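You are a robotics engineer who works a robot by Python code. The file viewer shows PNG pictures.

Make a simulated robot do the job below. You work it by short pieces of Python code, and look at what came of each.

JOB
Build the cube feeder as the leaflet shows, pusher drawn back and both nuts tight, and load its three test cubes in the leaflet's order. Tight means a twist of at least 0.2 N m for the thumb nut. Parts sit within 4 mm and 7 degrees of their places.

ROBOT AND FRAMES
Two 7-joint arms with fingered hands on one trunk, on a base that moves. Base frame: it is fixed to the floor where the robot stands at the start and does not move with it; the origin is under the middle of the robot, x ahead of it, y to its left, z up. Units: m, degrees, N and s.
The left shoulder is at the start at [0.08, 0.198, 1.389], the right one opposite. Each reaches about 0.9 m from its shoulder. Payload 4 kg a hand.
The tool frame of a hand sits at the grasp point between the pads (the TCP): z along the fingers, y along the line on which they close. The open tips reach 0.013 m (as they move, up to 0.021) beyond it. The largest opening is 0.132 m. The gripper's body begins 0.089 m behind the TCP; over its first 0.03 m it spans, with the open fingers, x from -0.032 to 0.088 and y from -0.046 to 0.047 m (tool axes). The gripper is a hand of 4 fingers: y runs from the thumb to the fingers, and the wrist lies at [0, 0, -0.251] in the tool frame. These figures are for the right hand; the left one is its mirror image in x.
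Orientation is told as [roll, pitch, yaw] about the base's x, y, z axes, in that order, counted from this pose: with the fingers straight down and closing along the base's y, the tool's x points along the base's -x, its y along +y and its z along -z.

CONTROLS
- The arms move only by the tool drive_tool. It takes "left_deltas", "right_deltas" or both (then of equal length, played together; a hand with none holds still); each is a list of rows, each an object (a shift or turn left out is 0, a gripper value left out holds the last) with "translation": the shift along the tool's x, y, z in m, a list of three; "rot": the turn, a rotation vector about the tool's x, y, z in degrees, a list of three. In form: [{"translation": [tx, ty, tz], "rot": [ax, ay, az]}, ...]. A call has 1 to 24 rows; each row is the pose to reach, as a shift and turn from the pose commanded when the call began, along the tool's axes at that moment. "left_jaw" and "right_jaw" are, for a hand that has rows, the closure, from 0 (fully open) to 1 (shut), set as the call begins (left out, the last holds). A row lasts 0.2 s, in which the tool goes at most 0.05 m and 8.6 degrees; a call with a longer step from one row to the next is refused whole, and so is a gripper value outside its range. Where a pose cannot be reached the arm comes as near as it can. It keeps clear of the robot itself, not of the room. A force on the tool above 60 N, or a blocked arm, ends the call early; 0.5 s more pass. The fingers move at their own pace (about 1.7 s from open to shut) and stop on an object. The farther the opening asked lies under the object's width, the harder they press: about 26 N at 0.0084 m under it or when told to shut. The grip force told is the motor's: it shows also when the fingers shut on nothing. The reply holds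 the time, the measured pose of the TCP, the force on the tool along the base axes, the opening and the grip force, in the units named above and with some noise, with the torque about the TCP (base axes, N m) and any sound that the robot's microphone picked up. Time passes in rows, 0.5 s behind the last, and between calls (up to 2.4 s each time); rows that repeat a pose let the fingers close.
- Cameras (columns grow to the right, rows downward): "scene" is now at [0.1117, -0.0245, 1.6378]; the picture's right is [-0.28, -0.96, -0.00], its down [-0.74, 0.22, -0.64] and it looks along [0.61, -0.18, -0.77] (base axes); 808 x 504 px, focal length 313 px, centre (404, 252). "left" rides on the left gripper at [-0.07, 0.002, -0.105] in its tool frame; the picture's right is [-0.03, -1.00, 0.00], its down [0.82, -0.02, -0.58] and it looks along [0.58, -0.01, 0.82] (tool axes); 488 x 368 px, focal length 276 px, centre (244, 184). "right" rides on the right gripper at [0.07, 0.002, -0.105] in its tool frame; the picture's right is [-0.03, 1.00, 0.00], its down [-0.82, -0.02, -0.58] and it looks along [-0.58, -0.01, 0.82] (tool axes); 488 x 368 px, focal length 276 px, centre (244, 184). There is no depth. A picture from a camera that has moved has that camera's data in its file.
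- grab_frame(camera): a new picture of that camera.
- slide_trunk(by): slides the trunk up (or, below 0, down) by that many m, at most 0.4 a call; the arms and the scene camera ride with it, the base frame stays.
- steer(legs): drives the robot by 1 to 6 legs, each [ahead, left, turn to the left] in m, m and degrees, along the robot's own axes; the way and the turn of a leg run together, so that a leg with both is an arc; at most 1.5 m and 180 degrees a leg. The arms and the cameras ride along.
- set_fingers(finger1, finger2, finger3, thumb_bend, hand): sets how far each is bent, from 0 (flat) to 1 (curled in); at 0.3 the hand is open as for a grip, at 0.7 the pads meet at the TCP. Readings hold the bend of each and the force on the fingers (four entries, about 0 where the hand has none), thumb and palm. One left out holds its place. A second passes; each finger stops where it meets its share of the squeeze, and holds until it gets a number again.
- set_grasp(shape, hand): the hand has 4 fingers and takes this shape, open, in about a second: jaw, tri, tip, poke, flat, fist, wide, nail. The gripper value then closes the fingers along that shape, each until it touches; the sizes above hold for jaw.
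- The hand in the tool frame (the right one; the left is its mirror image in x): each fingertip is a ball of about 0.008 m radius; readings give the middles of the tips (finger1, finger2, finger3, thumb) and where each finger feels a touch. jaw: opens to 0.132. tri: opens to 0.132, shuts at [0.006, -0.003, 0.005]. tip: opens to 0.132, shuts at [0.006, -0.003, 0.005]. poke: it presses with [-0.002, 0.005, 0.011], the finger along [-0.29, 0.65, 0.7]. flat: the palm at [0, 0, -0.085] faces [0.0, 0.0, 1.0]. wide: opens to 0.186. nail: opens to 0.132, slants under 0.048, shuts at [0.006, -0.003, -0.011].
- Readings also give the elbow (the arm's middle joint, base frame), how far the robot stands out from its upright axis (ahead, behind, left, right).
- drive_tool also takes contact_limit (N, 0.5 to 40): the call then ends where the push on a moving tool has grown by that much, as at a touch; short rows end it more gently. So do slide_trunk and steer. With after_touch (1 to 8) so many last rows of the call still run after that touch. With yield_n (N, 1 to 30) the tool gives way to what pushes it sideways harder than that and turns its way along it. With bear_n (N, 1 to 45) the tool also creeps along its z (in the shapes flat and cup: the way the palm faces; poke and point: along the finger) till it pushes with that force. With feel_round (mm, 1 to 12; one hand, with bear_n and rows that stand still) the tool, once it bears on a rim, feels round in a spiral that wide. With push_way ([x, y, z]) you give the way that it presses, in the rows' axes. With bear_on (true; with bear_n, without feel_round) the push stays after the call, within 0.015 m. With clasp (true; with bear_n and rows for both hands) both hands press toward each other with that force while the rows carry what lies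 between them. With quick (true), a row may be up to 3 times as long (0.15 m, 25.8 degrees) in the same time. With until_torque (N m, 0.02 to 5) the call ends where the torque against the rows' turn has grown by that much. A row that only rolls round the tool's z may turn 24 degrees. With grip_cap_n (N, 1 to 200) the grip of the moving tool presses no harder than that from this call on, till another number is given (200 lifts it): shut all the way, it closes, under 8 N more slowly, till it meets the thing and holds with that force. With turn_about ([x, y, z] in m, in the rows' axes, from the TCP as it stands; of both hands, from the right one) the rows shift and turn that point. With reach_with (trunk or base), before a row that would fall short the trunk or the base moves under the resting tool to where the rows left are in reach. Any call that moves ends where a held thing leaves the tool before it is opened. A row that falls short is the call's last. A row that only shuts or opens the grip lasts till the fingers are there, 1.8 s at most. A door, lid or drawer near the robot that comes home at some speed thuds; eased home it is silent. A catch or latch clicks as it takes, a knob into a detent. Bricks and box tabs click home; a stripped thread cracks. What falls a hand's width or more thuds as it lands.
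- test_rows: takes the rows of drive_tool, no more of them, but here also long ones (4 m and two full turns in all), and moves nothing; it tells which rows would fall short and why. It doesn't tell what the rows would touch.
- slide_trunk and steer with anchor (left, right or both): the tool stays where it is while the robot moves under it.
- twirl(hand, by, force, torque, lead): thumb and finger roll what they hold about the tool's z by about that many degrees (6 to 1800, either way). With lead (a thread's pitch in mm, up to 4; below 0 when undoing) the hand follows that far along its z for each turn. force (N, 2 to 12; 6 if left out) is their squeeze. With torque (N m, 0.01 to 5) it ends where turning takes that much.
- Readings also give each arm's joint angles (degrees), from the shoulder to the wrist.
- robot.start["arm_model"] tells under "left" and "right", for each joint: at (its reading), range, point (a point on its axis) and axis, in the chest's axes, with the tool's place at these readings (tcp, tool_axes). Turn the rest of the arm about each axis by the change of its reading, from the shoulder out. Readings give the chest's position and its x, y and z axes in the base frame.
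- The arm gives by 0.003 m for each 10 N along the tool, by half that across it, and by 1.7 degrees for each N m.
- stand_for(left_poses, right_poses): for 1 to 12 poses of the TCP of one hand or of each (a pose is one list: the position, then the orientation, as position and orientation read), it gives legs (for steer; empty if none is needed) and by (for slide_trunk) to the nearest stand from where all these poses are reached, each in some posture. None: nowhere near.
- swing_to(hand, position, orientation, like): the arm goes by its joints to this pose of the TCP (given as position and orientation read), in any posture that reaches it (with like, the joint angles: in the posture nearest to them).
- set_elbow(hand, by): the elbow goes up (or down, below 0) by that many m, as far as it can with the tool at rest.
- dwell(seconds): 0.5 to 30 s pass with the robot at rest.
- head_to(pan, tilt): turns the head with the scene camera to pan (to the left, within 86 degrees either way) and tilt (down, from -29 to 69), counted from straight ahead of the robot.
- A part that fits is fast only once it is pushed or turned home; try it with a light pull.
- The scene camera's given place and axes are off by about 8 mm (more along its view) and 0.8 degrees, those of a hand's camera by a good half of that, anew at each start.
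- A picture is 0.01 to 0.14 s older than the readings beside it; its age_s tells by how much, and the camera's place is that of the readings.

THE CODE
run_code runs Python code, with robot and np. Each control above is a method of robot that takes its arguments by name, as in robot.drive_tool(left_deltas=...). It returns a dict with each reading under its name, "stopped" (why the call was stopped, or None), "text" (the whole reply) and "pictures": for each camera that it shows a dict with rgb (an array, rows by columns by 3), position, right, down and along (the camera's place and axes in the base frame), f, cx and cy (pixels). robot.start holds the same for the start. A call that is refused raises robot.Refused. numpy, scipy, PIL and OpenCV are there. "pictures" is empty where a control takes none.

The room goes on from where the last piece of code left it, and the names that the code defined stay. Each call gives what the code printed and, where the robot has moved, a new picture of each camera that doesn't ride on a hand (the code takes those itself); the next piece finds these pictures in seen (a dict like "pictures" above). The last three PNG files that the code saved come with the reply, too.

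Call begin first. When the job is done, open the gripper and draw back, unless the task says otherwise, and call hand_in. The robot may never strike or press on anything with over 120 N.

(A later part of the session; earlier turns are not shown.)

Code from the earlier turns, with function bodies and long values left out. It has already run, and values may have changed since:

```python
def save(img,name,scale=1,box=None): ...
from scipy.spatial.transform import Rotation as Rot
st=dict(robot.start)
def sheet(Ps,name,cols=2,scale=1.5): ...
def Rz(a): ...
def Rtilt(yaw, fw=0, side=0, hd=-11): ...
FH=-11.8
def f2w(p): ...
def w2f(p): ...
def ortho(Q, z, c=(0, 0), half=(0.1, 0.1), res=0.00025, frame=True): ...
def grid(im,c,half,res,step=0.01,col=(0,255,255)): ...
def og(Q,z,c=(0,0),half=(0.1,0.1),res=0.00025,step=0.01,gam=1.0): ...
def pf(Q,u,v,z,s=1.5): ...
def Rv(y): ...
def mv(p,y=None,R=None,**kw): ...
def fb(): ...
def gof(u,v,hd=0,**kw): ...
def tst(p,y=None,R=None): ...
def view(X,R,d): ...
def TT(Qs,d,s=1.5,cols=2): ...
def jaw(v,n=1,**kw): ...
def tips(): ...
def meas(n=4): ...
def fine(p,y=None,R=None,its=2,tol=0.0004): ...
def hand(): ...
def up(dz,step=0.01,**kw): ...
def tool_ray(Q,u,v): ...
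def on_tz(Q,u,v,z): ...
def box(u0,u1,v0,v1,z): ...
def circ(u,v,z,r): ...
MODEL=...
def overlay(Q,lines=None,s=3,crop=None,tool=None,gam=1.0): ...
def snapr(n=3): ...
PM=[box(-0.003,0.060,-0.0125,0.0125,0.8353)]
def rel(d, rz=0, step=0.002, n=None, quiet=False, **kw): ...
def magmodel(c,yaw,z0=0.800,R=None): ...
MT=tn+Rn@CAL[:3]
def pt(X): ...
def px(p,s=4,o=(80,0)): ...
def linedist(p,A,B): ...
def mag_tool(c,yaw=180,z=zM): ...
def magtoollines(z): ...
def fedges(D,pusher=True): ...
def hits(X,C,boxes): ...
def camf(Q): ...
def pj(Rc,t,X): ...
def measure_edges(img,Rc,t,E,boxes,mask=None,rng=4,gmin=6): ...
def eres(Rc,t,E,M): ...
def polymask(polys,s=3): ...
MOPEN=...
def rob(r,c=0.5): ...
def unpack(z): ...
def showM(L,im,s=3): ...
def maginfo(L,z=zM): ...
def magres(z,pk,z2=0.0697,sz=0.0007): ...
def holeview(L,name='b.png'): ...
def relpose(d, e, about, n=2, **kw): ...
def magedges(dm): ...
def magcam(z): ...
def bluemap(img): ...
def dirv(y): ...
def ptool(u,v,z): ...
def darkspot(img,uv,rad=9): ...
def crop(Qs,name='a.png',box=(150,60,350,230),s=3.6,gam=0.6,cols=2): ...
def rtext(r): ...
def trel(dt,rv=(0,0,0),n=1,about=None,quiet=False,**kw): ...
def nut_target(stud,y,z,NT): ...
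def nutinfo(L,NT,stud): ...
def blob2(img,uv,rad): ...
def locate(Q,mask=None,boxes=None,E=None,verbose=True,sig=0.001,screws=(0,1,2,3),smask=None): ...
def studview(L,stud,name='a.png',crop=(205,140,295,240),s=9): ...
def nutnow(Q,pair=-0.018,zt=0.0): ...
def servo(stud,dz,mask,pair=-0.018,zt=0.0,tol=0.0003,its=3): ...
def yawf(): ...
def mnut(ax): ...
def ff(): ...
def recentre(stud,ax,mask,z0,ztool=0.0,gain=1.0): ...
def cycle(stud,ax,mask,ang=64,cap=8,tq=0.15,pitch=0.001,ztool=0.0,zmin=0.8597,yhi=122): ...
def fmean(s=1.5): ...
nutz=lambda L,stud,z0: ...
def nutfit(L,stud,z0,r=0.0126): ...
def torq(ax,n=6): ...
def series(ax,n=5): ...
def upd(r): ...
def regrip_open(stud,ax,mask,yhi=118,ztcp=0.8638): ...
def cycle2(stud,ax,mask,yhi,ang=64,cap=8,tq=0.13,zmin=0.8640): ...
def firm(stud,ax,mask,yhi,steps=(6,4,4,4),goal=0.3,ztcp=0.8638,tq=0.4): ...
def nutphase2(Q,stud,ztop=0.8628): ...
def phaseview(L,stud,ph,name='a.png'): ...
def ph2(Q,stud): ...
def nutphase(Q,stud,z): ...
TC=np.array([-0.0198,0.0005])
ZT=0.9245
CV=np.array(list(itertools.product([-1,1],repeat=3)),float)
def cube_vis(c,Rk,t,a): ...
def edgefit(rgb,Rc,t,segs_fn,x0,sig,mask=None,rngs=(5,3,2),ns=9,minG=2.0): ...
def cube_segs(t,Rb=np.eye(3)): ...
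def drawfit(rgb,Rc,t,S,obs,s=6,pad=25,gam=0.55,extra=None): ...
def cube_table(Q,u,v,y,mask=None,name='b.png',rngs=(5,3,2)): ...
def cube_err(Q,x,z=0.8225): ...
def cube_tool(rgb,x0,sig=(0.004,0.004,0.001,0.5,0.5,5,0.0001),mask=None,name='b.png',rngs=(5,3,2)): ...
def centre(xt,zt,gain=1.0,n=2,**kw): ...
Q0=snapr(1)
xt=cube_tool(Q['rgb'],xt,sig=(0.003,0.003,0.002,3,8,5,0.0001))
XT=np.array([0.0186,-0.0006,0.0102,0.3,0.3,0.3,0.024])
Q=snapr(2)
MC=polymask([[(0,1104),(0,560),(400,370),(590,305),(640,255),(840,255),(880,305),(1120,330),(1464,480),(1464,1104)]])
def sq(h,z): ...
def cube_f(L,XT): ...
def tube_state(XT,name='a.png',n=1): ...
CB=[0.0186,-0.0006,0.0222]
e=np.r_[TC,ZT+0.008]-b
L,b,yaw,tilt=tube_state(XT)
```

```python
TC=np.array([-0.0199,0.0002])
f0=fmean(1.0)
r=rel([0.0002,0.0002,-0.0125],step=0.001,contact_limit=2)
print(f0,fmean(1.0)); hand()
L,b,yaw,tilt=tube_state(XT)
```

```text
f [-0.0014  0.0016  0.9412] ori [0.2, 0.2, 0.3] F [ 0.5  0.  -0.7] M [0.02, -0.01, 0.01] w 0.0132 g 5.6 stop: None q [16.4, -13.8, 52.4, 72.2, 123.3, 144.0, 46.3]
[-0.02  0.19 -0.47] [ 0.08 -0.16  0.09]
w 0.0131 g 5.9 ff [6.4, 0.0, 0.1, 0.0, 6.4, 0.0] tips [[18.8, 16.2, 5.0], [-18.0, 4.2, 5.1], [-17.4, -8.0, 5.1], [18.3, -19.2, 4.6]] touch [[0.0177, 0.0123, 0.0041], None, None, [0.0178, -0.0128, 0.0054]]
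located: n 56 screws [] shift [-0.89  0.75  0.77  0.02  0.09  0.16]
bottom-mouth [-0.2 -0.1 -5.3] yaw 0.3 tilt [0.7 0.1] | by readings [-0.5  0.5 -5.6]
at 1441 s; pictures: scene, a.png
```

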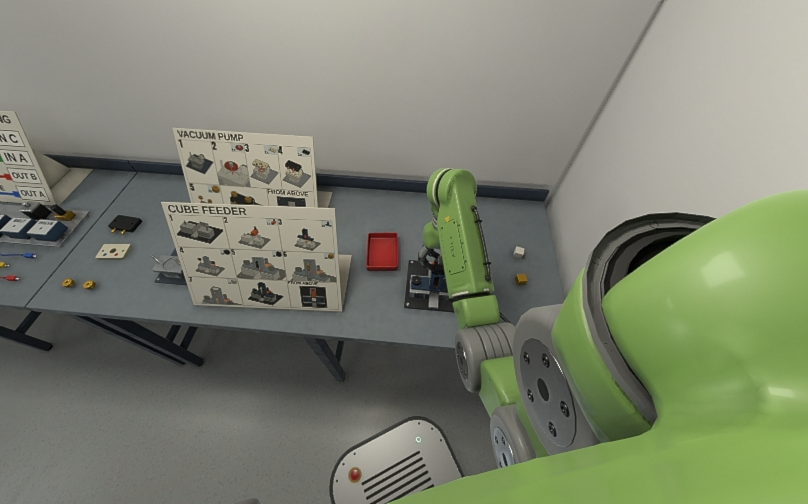

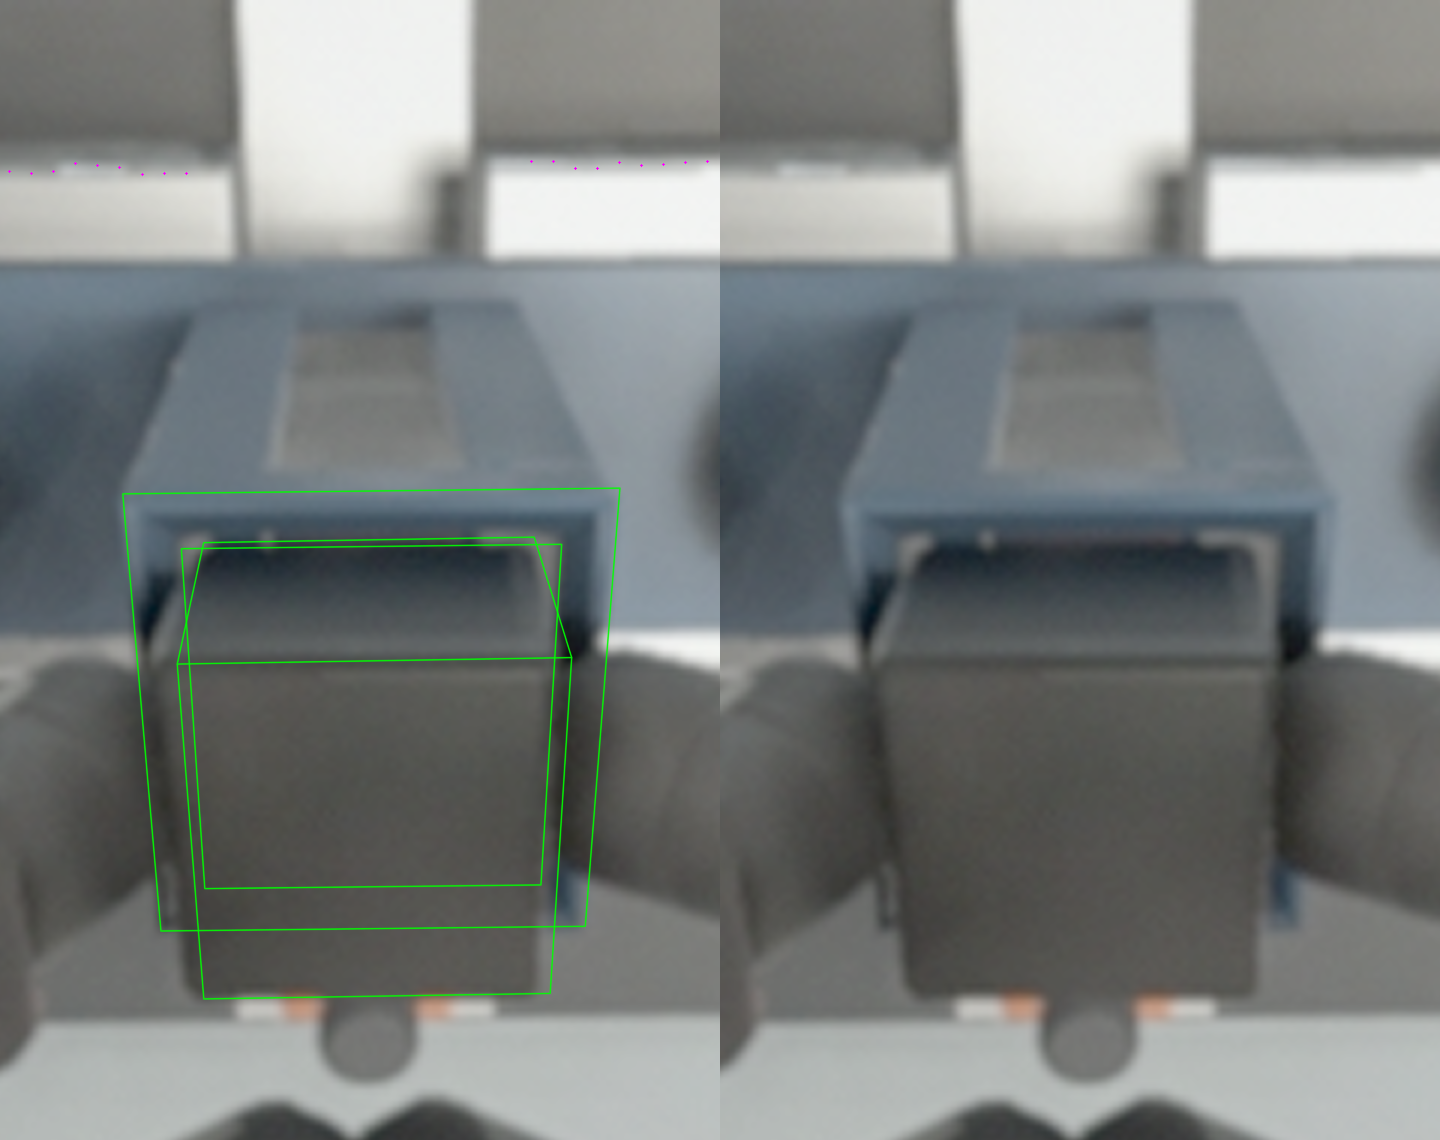

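```python
r=jaw(0.70,n=3); print([l for l in r['text'].split('\n') if 'sound' in l.lower() or 'heard' in l.lower() or 'thud' in l.lower()]); fb()
Q0=snapr(1)
up(0.025,0.008)
jaw(0.3)
Q1=snapr(1)
mv([-0.05,0.0,0.975],0,step=0.015)
Q2=snapr(1)
crop([Q0,Q1,Q2],box=(170,0,320,200),s=3.2,gam=0.5,cols=3)
```

```text
[]
f [-0.0017  0.0014  0.9411] ori [0.2, 0.2, 0.3] F [-0.7  1.1 -0.5] M [-0.03, 0.0, 0.01] w 0.0387 g 0.1 stop: None q [16.4, -13.8, 52.4, 72.2, 123.3, 144.0, 46.3]
f [-1.900e-03  7.000e-04  9.664e-01] ori [0.2, 0.2, 0.3] F [ 0.2 -0.3 -0.1] M [0.0, 0.03, -0.01] w 0.0387 g 0.1 stop: None q [16.4, -15.6, 58.6, 70.3, 118.6, 149.8, 41.7]
f [-0.0502 -0.0013  0.9751] ori [-0.2, -0.1, 0.0] F [-0.3 -0.1  0.5] M [-0.02, 0.05, 0.02] w 0.0877 g 0.0 stop: None q [14.5, -28.7, 65.9, 77.2, 116.2, 152.2, 41.8]
at 1452 s; pictures: scene, a.png
```

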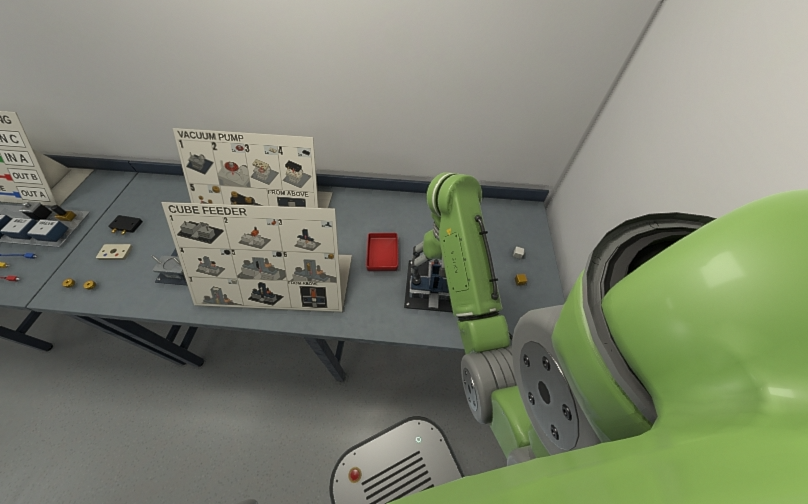

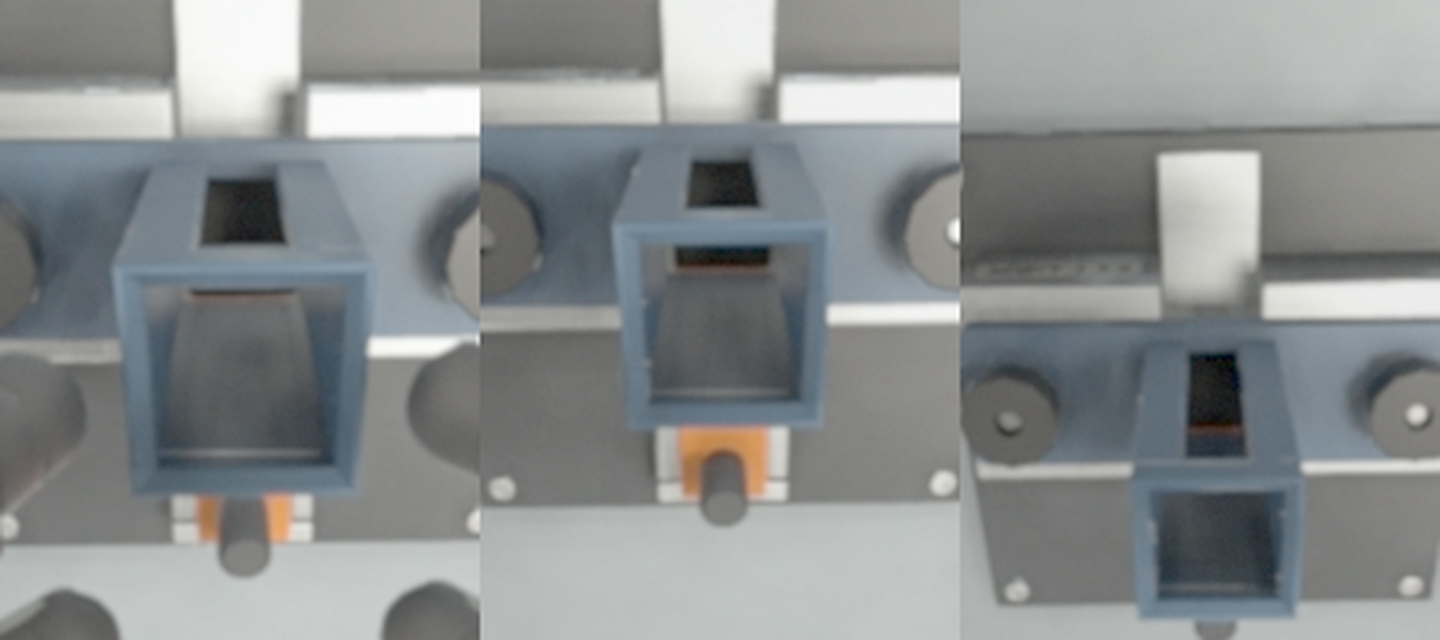

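```python
def topview(z=0.965,name='a.png',zc=0.8365):
    R=Rtilt(FH,-20,0,hd=FH); cam=(Rz(FH).T@R)@MT
    p=np.array([TC[0]-cam[0],TC[1]-cam[1],z])
    if not tst(p,R=R): return
    mv(p,R=R,step=0.02); Q=snapr(1); L=locate(Q,MOPEN); print('cam',np.round(w2f(L['position']),4))
    a=og(L,zc,TC,(0.025,0.025),0.00008,0.005,0.45)
    save(a,name); save(overlay(L,MODEL+PM if isinstance(PM,list) else MODEL,s=2.5,gam=0.6),'b.png'); return L
L=topview()
```

```text
f [0.0095 0.0032 0.9642] ori [0.0, 20.3, 0.2] F [0.6 0.4 0.2] M [0.02, -0.06, -0.01] w 0.0877 g 0.0 stop: None q [18.8, 3.3, 63.9, 30.8, 111.3, 162.7, 29.3]
located: n 244 screws [(0, [-0.2, 0.3]), (1, [-0.2, 0.1]), (2, [0.1, -0.2]), (3, [-0.2, 0.1])] shift [ 1.59  0.39  0.59 -0.07  0.15  0.02]
cam [-0.0175  0.0017  1.0817]
at 1454 s; pictures: scene, a.png, b.png
```

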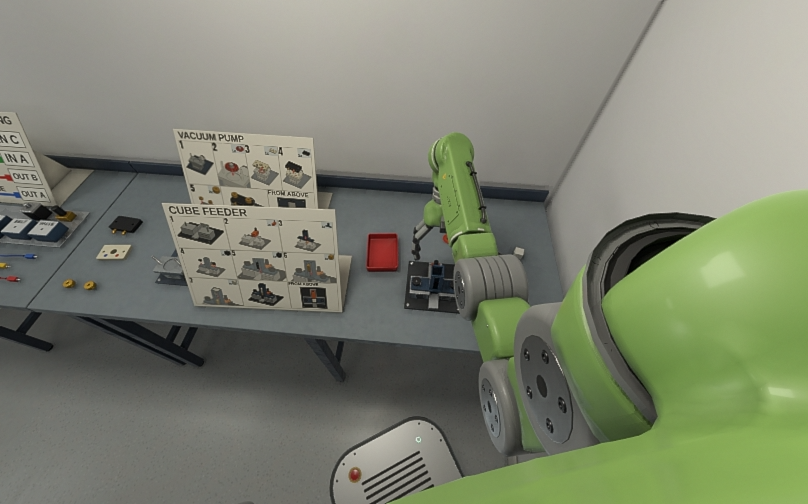

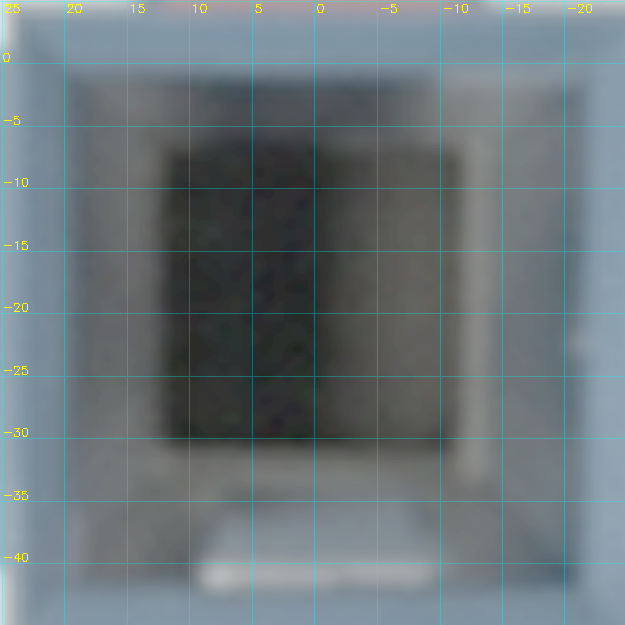

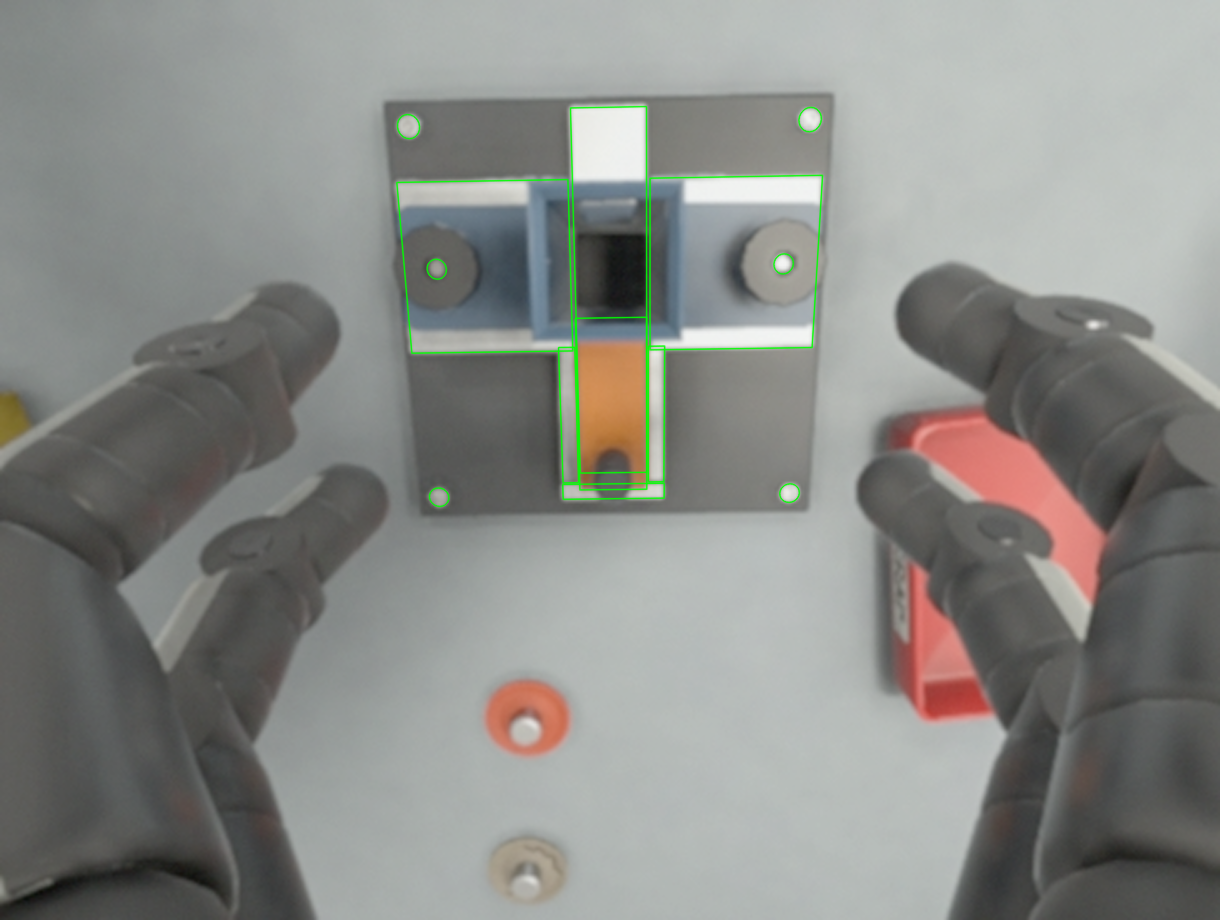

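```python
mv([0.02,-0.12,0.985],0,step=0.025)
print(tst([0.05,-0.245,0.90],0))
mv([0.05,-0.245,0.90],0,step=0.025)
Qa=snapr(2)
save(overlay(Qa,[],s=2,gam=0.7),'a.png')
save(og(Qa,0.8245,(0.10,-0.25),(0.09,0.05),0.0002,0.01,0.7),'b.png')
```

```text
f [ 0.0184 -0.12    0.9859] ori [0.2, -0.1, 0.0] F [-0.3 -0.3  0.1] M [-0.01, -0.02, -0.01] w 0.0877 g 0.1 stop: None q [34.2, -16.4, 66.4, 62.5, 120.5, 147.5, 26.2]
True
f [ 0.0504 -0.2446  0.8985] ori [0.2, 0.0, 0.0] F [-0.6  0.2  0.9] M [-0.01, 0.0, 0.02] w 0.0877 g 0.0 stop: None q [49.6, 2.0, 43.2, 54.7, 136.8, 124.3, 27.1]
at 1459 s; pictures: scene, a.png, b.png
```

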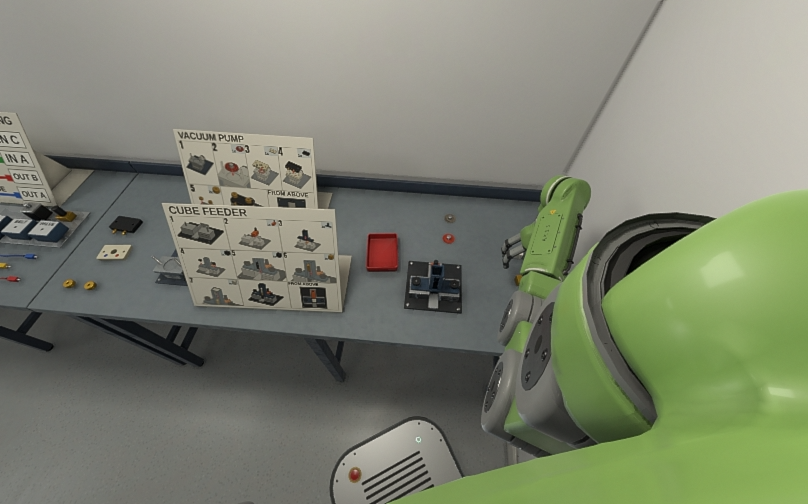

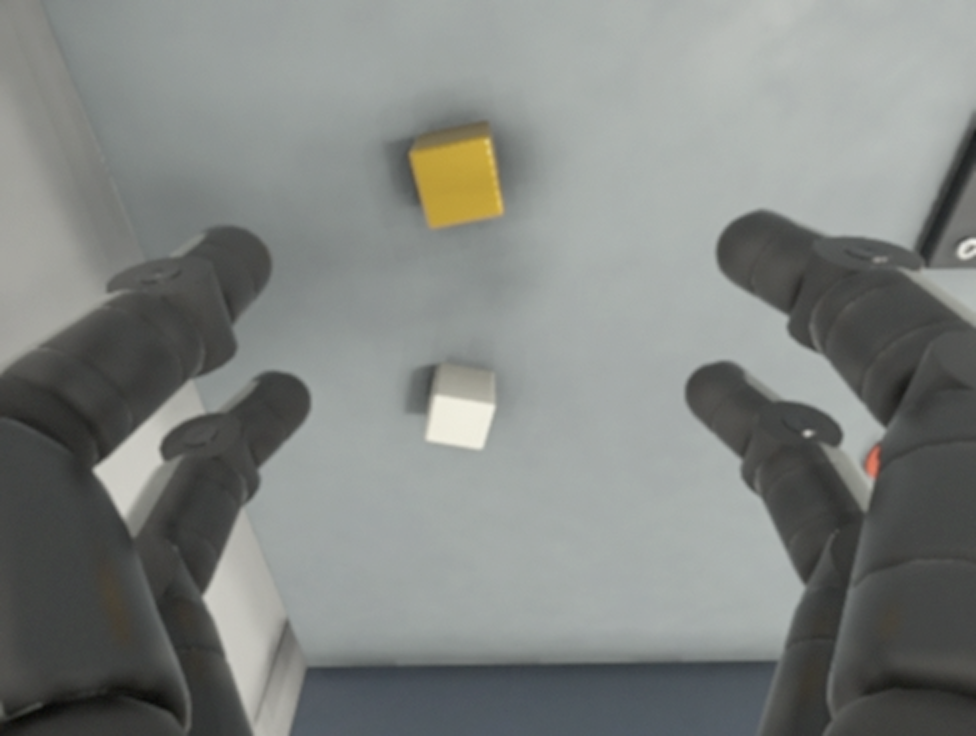

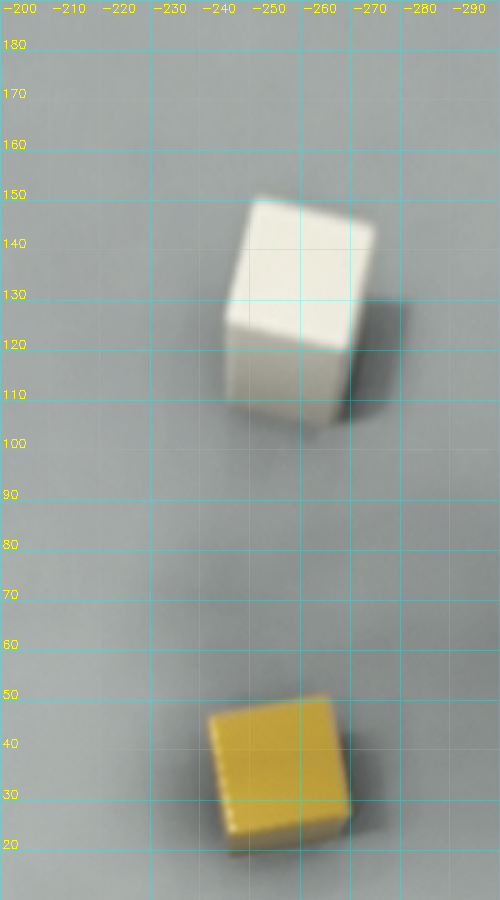

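```python
xw=cube_table(Qa,0.1355,-0.260,-13.5,name=None)
x=cube_table(Qa,0.037,-0.256,10,name=None)
y=x[5]; P=x[:2]+0.018*dirv(y)
print(P,y,tst([P[0],P[1],0.82],y))
jaw(0.62,n=1)
mv([P[0],P[1],0.848],y,step=0.012)
Q=snapr(1); xt=cube_tool(Q['rgb'],[0.018,0.0,st['right_position'][2]-0.8128,0,0,0,0.024],rngs=(9,4,2))
Q,xt=centre(xt,0.018,n=4)
Q,xt=centre(xt,0.0100,gain=0.8,n=3,contact_limit=4)
save(overlay(Q,[],s=2,gam=0.6),'a.png')
```

```text
cube [ 134.5 -260.   812.9] [  0.   -0.  -12.2] 24.9 n 78 rms 0.37
cube [  36.8 -255.8  812.8] [-0.1  0.   9.6] 24.3 n 78 rms 0.3
[ 0.05451989 -0.25279877] 9.619436624577126 True
f [ 0.0551 -0.2534  0.8485] ori [0.0, 0.0, 9.6] F [ 0.2  0.7 -0.4] M [-0.05, 0.0, 0.02] w 0.05 g 0.1 stop: None q [50.3, 6.6, 34.8, 50.6, 143.4, 112.3, 23.5]
cube/tool [20.   0.  34.7] [ 0.1 -0.2 -0.4] 24.1 n 62 rms 0.35
f [ 0.0539 -0.2525  0.8312] ori [0.1, -0.1, 10.1] F [ 0.3 -0.6  0. ] M [0.02, -0.03, 0.01] w 0.05 g 0.0 stop: None q [50.3, 7.4, 32.4, 49.8, 145.2, 108.8, 24.7]
cube/tool [18.4 -0.7 17. ] [-0.2 -0.9  0.4] 24.1 n 63 rms 0.25
f [ 0.0524 -0.2529  0.825 ] ori [0.0, 0.0, 9.5] F [ 0.3  0.2 -0.1] M [-0.02, 0.03, 0.04] w 0.05 g 0.1 stop: None q [50.2, 8.1, 31.1, 49.2, 145.8, 107.3, 26.0]
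cube/tool [18.6 -1.  10.3] [-0.3 -0.9 -0. ] 24.0 n 63 rms 0.28
at 1466 s; pictures: scene, b.png, a.png
```

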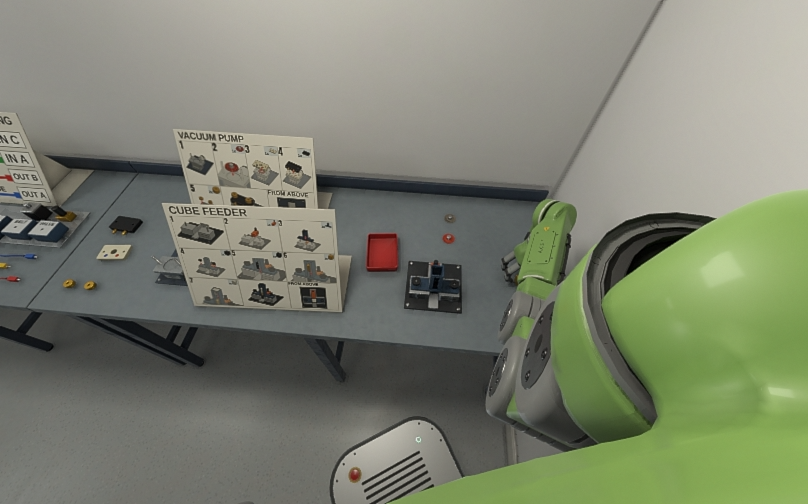

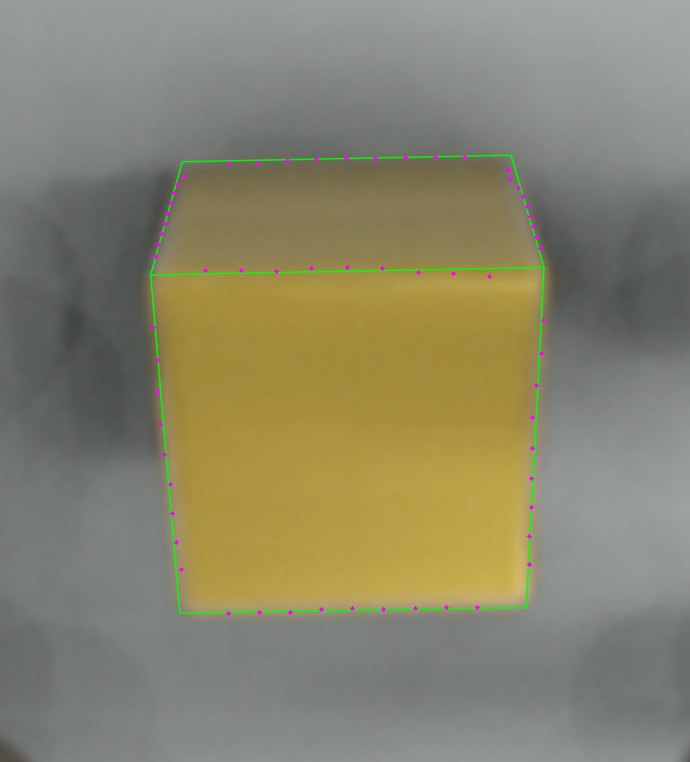

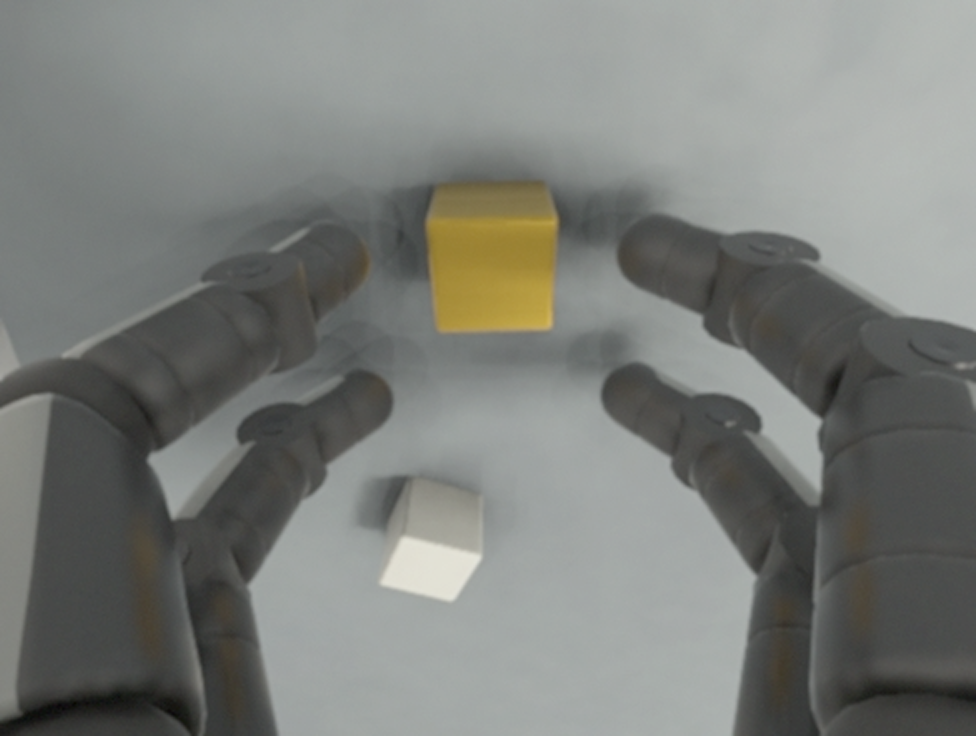

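```python
def pick_and_hover(xt):
    jaw(1.0,n=1,grip_cap_n=6); jaw(1.0,n=3); hand()
    up(0.012,0.003); hand()
    Q=snapr(1); x=cube_tool(Q['rgb'],xt,sig=(0.002,0.002,0.001,2,3,3,0.0001))
    if min(ff()[[0,3]])<3: print('NOT HELD'); return None
    up(0.14,0.02)
    return x
XT=pick_and_hover(xt)
if XT is not None:
    mv([TC[0]+0.0186,TC[1]+0.0006,0.975],0,step=0.02)
    Q=snapr(1); XT=cube_tool(Q['rgb'],XT,sig=(0.002,0.002,0.001,2,3,3,0.0001))
    L,b,yaw,tilt=tube_state(XT); hand()
```

```text
w 0.0153 g 5.6 ff [4.6, 0.1, 0.0, 0.0, 4.7, 0.0] tips [[18.2, 18.1, 5.1], [-18.7, 5.1, 4.8], [-18.4, -6.9, 3.5], [17.7, -18.7, 4.5]] touch [[0.0177, 0.0123, 0.0054], None, None, [0.0175, -0.013, 0.0052]]
f [ 0.0533 -0.2512  0.8368] ori [0.0, -0.1, 9.5] F [ 0.6 -0.2 -1.2] M [0.0, -0.01, 0.02] w 0.0153 g 6.1 stop: None q [50.2, 7.0, 33.0, 50.3, 144.6, 109.8, 24.8]
w 0.0153 g 6.1 ff [4.7, 0.0, 0.0, 0.0, 4.7, 0.0] tips [[18.2, 18.1, 5.1], [-18.7, 5.1, 4.8], [-18.4, -6.9, 3.5], [17.7, -18.7, 4.5]] touch [[0.0184, 0.0125, 0.0046], None, None, [0.0197, -0.0123, 0.0053]]
cube/tool [18.4 -1.1  9.8] [ 0.1  0.7 -0.4] 24.0 n 63 rms 0.28
f [ 0.0526 -0.2512  0.9772] ori [-0.1, -0.1, 9.5] F [-0.3  0.5 -1.6] M [-0.02, -0.04, 0.0] w 0.0152 g 6.1 stop: None q [50.2, 0.2, 56.2, 52.6, 126.2, 139.8, 6.5]
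f [-3.200e-03 -5.000e-04  9.734e-01] ori [-0.3, 0.3, 0.0] F [-0.1  0.1 -1.4] M [-0.01, -0.05, 0.05] w 0.0152 g 6.2 stop: None q [16.2, -14.8, 57.3, 71.7, 116.2, 152.2, 40.2]
cube/tool [18.4 -1.  11.1] [-0.4  5.3 -0.6] 23.9 n 63 rms 0.32
located: n 78 screws [] shift [-0.56  0.7  -0.02  0.08  0.05 -0.01]
bottom-mouth [-1.7 -1.  26. ] yaw 0.6 tilt [ 5.5 -0.1] | by readings [-2.9 -1.9 25.9]
w 0.0152 g 6.0 ff [4.6, 0.0, 0.0, 0.0, 4.6, 0.0] tips [[18.2, 18.1, 5.1], [-18.7, 5.1, 4.8], [-18.4, -6.9, 3.5], [17.7, -18.7, 4.5]] touch [[0.0178, 0.0114, 0.0055], None, None, [0.0182, -0.0135, 0.0046]]
at 1477 s; pictures: scene, b.png, a.png
```

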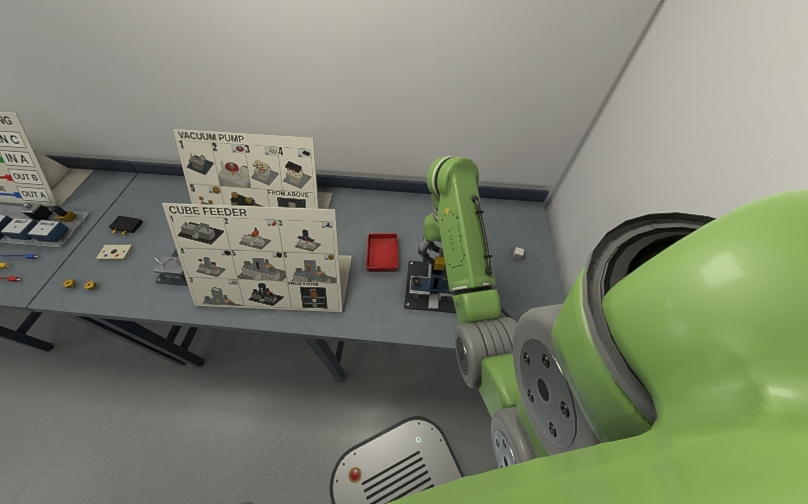

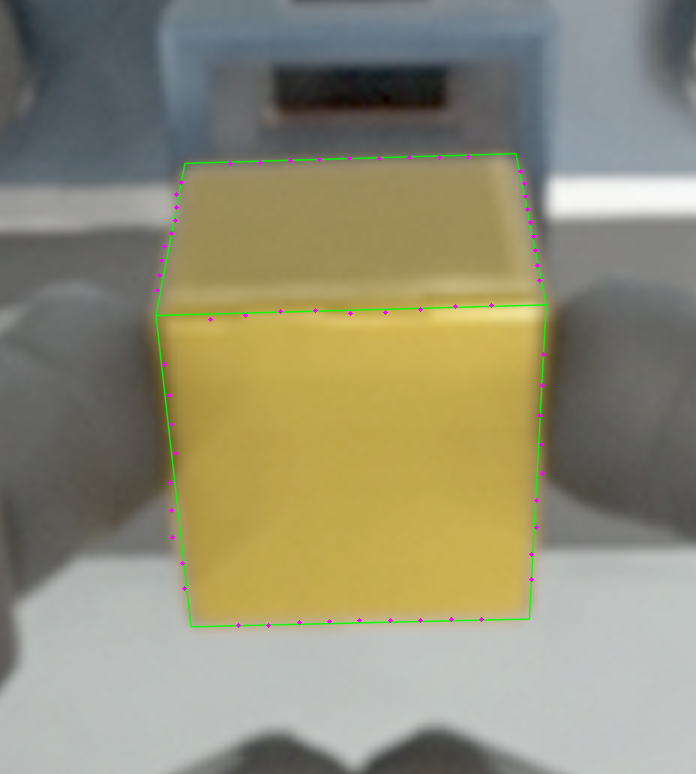

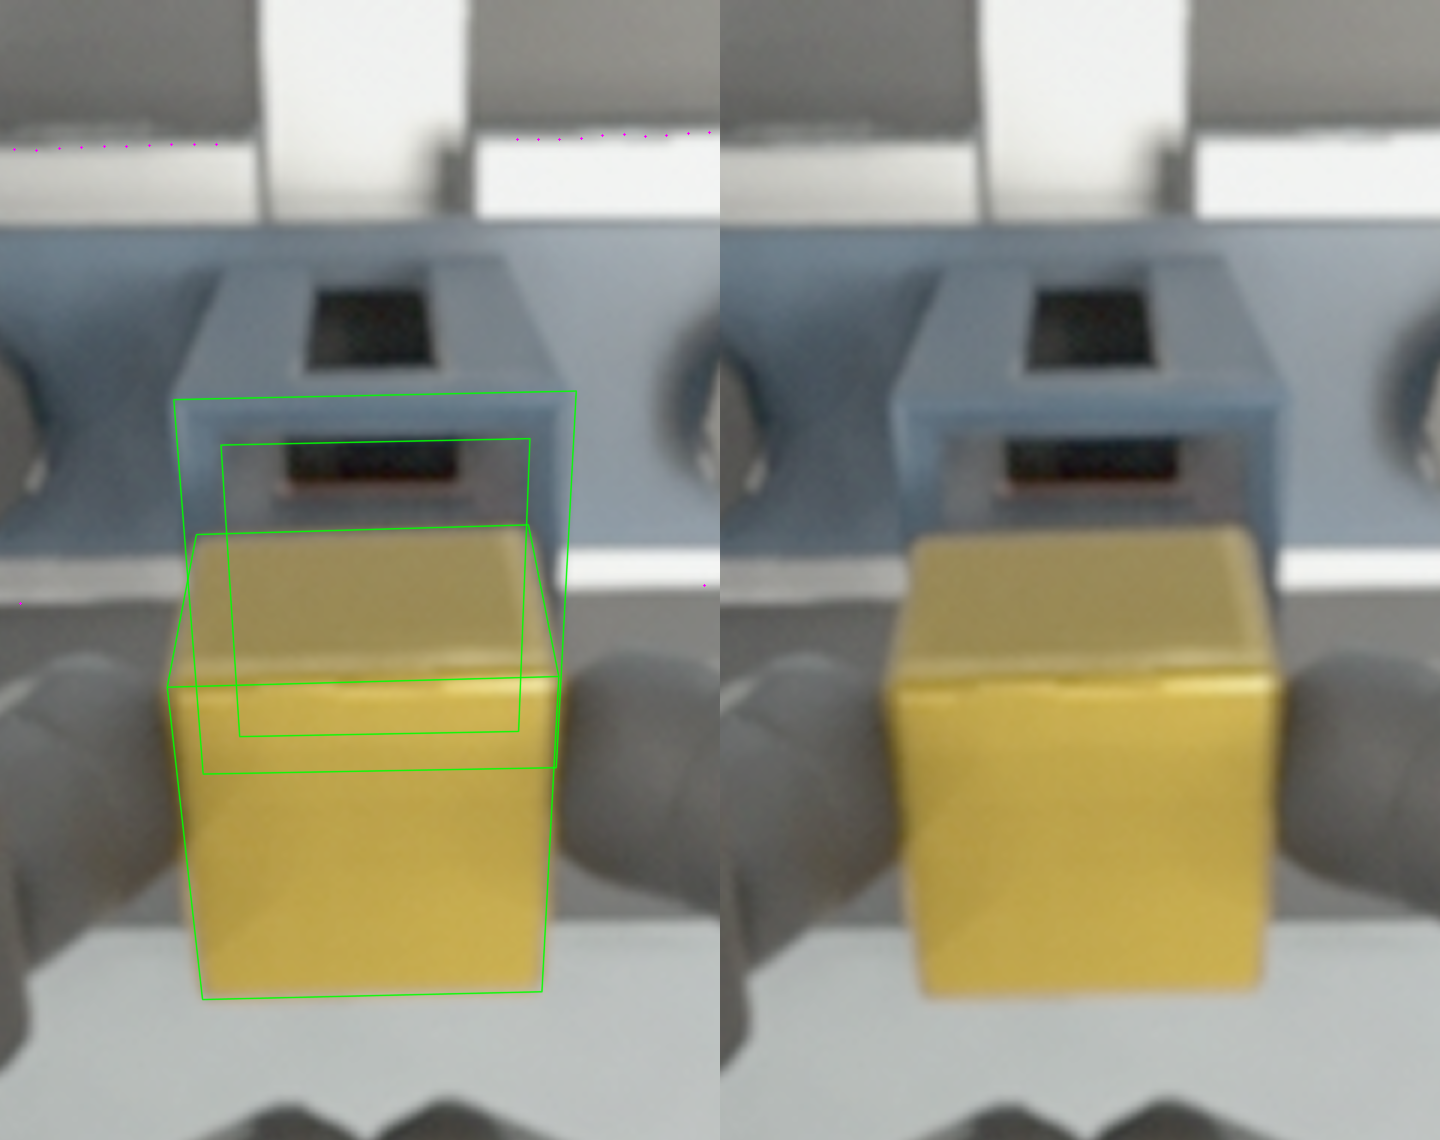

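```python
def state2(XT,name='a.png'):
    Q=snapr(1); XT=cube_tool(Q['rgb'],XT,sig=(0.002,0.002,0.001,2,3,3,0.0001),name='b.png' if name else None)
    L=locate(Q,MC,verbose=False); b,yaw,tilt,c,Rk=cube_f(L,XT)
    print('bottom-mouth',np.round((b-np.r_[TC,ZT])*1000,1),'centre',np.round((c[:2]-TC)*1000,1),'yaw',round(yaw,1),'tilt',np.round(tilt,1),'| by readings',np.round((cube_f(Q,XT)[0]-np.r_[TC,ZT])*1000,1))
    V=c+(CV*0.012)@Rk.T; lines=[sq(0.01325,ZT-0.003),sq(0.017,ZT)]+[[V[i],V[j]] for i,j,nv in cube_vis(c,Rk,w2f(L['position']),0.024)]
    if name:
        a=overlay(L,lines,s=6,gam=0.55)[0:190*6,185*6:305*6]; b2=overlay(L,[],s=6,gam=0.55)[0:190*6,185*6:305*6]
        save(np.hstack([a,b2]),name)
    return XT,b,yaw,tilt
def cb(XT): return XT[:3]+Rot.from_euler('xyz',XT[3:6],degrees=True).apply([0,0,0.012])
jaw(1.0,n=2,grip_cap_n=8); hand()
XT,b,yaw,tilt=state2(XT,None)
relpose(np.r_[TC,ZT+0.008]-b,[0,-np.clip(tilt[0],-8,8),-yaw],cb(XT),n=6)
XT,b,yaw,tilt=state2(XT)
```

```text
w 0.0149 g 7.6 ff [6.6, 0.0, 0.1, 0.0, 6.4, 0.0] tips [[18.2, 18.1, 5.1], [-17.7, 4.6, 4.3], [-18.4, -6.9, 3.5], [18.3, -18.1, 5.0]] touch [[0.0182, 0.0123, 0.0042], None, None, [0.0181, -0.0123, 0.005]]
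cube/tool [18.3 -1.  11.5] [ 0.1  5.4 -0.9] 24.0 n 63 rms 0.3
bottom-mouth [-1.6 -1.1 25.6] centre [-0.5 -1. ] yaw 0.9 tilt [5.5 0.5] | by readings [-2.8 -2.  25.5]
f [-2.200e-03 -1.000e-04  9.591e-01] ori [0.0, -5.6, -0.6] F [ 0.3 -0.4 -1. ] M [0.03, -0.03, -0.02] w 0.015 g 8.2 stop: None q [15.4, -16.1, 48.9, 82.5, 123.0, 142.0, 49.2]
cube/tool [19.1 -1.  10.4] [ 0.6  1.2 -0.5] 24.1 n 61 rms 0.29
bottom-mouth [ 0.8 -1.  10.4] centre [-0.1 -0.9] yaw -0.2 tilt [-4.2  0.6] | by readings [ 0.5 -1.3 10.3]
at 1480 s; pictures: scene, b.png, a.png
```

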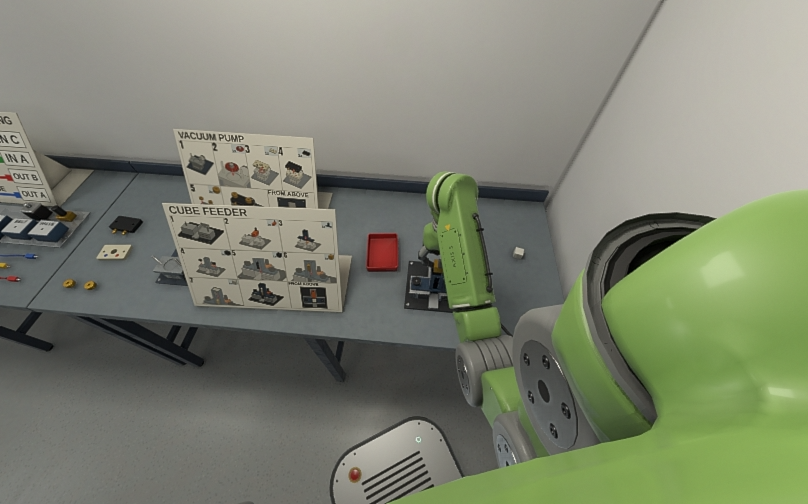

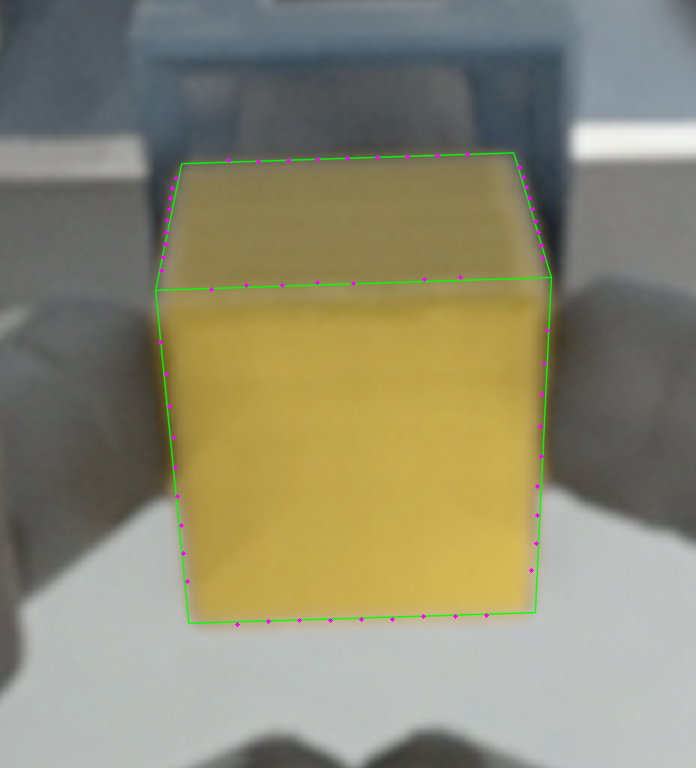

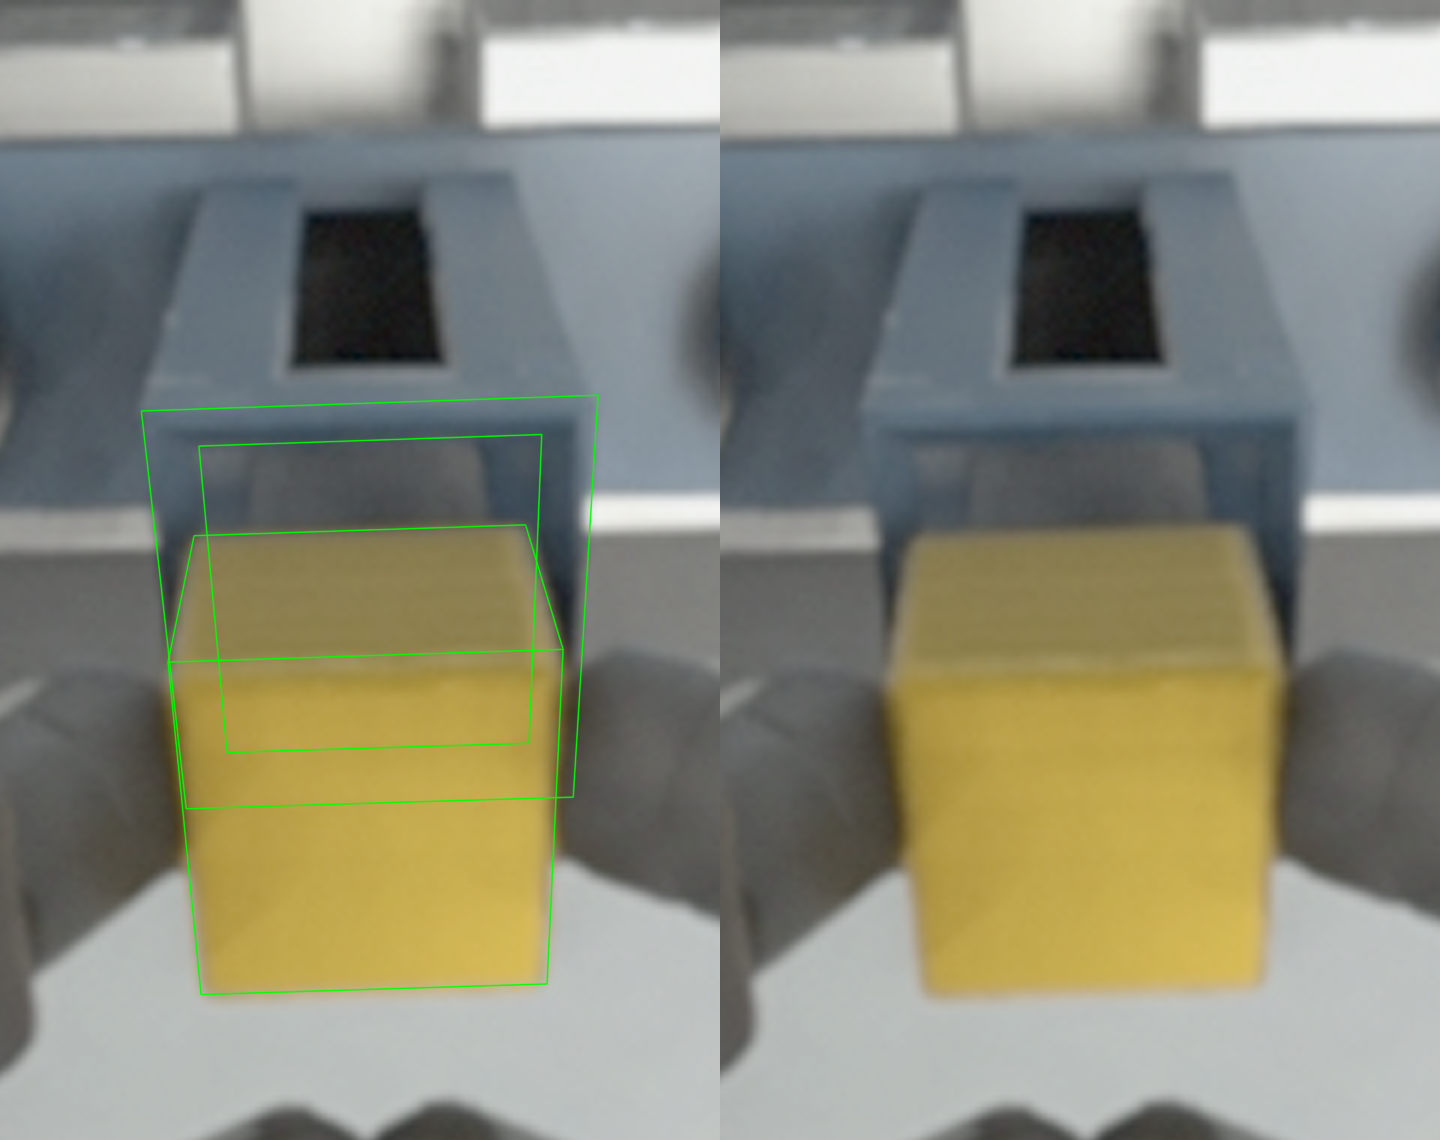

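```python
XT=np.array([0.0187,-0.001,0.0108,0.3,2.8,-0.6,0.024])
L,b,yaw,tilt=tube_state(XT,None)
relpose(np.r_[TC,ZT+0.004]-b,[0,-tilt[0],-yaw],cb(XT),n=4)
L,b,yaw,tilt=tube_state(XT)
```

```text
located: n 65 screws [] shift [-0.16  0.51  0.33  0.11 -0.   -0.15]
bottom-mouth [ 0.8 -0.9 10.1] yaw -0.1 tilt [-2.6  0.3] | by readings [ 0.6 -1.2  9.9]
f [-3.000e-04  2.500e-03  9.499e-01] ori [-0.1, -2.9, -0.5] F [ 0.5 -0.6 -1.3] M [-0.01, -0.06, 0.0] w 0.015 g 8.2 stop: None q [15.5, -14.1, 48.7, 78.9, 122.4, 143.5, 48.2]
located: n 78 screws [] shift [-1.26  0.17  1.3   0.04  0.04  0.09]
bottom-mouth [0.1 0.1 3.1] yaw 0.1 tilt [-0.1  0.5] | by readings [ 0.1 -0.1  3.2]
at 1482 s; pictures: scene, a.png
```

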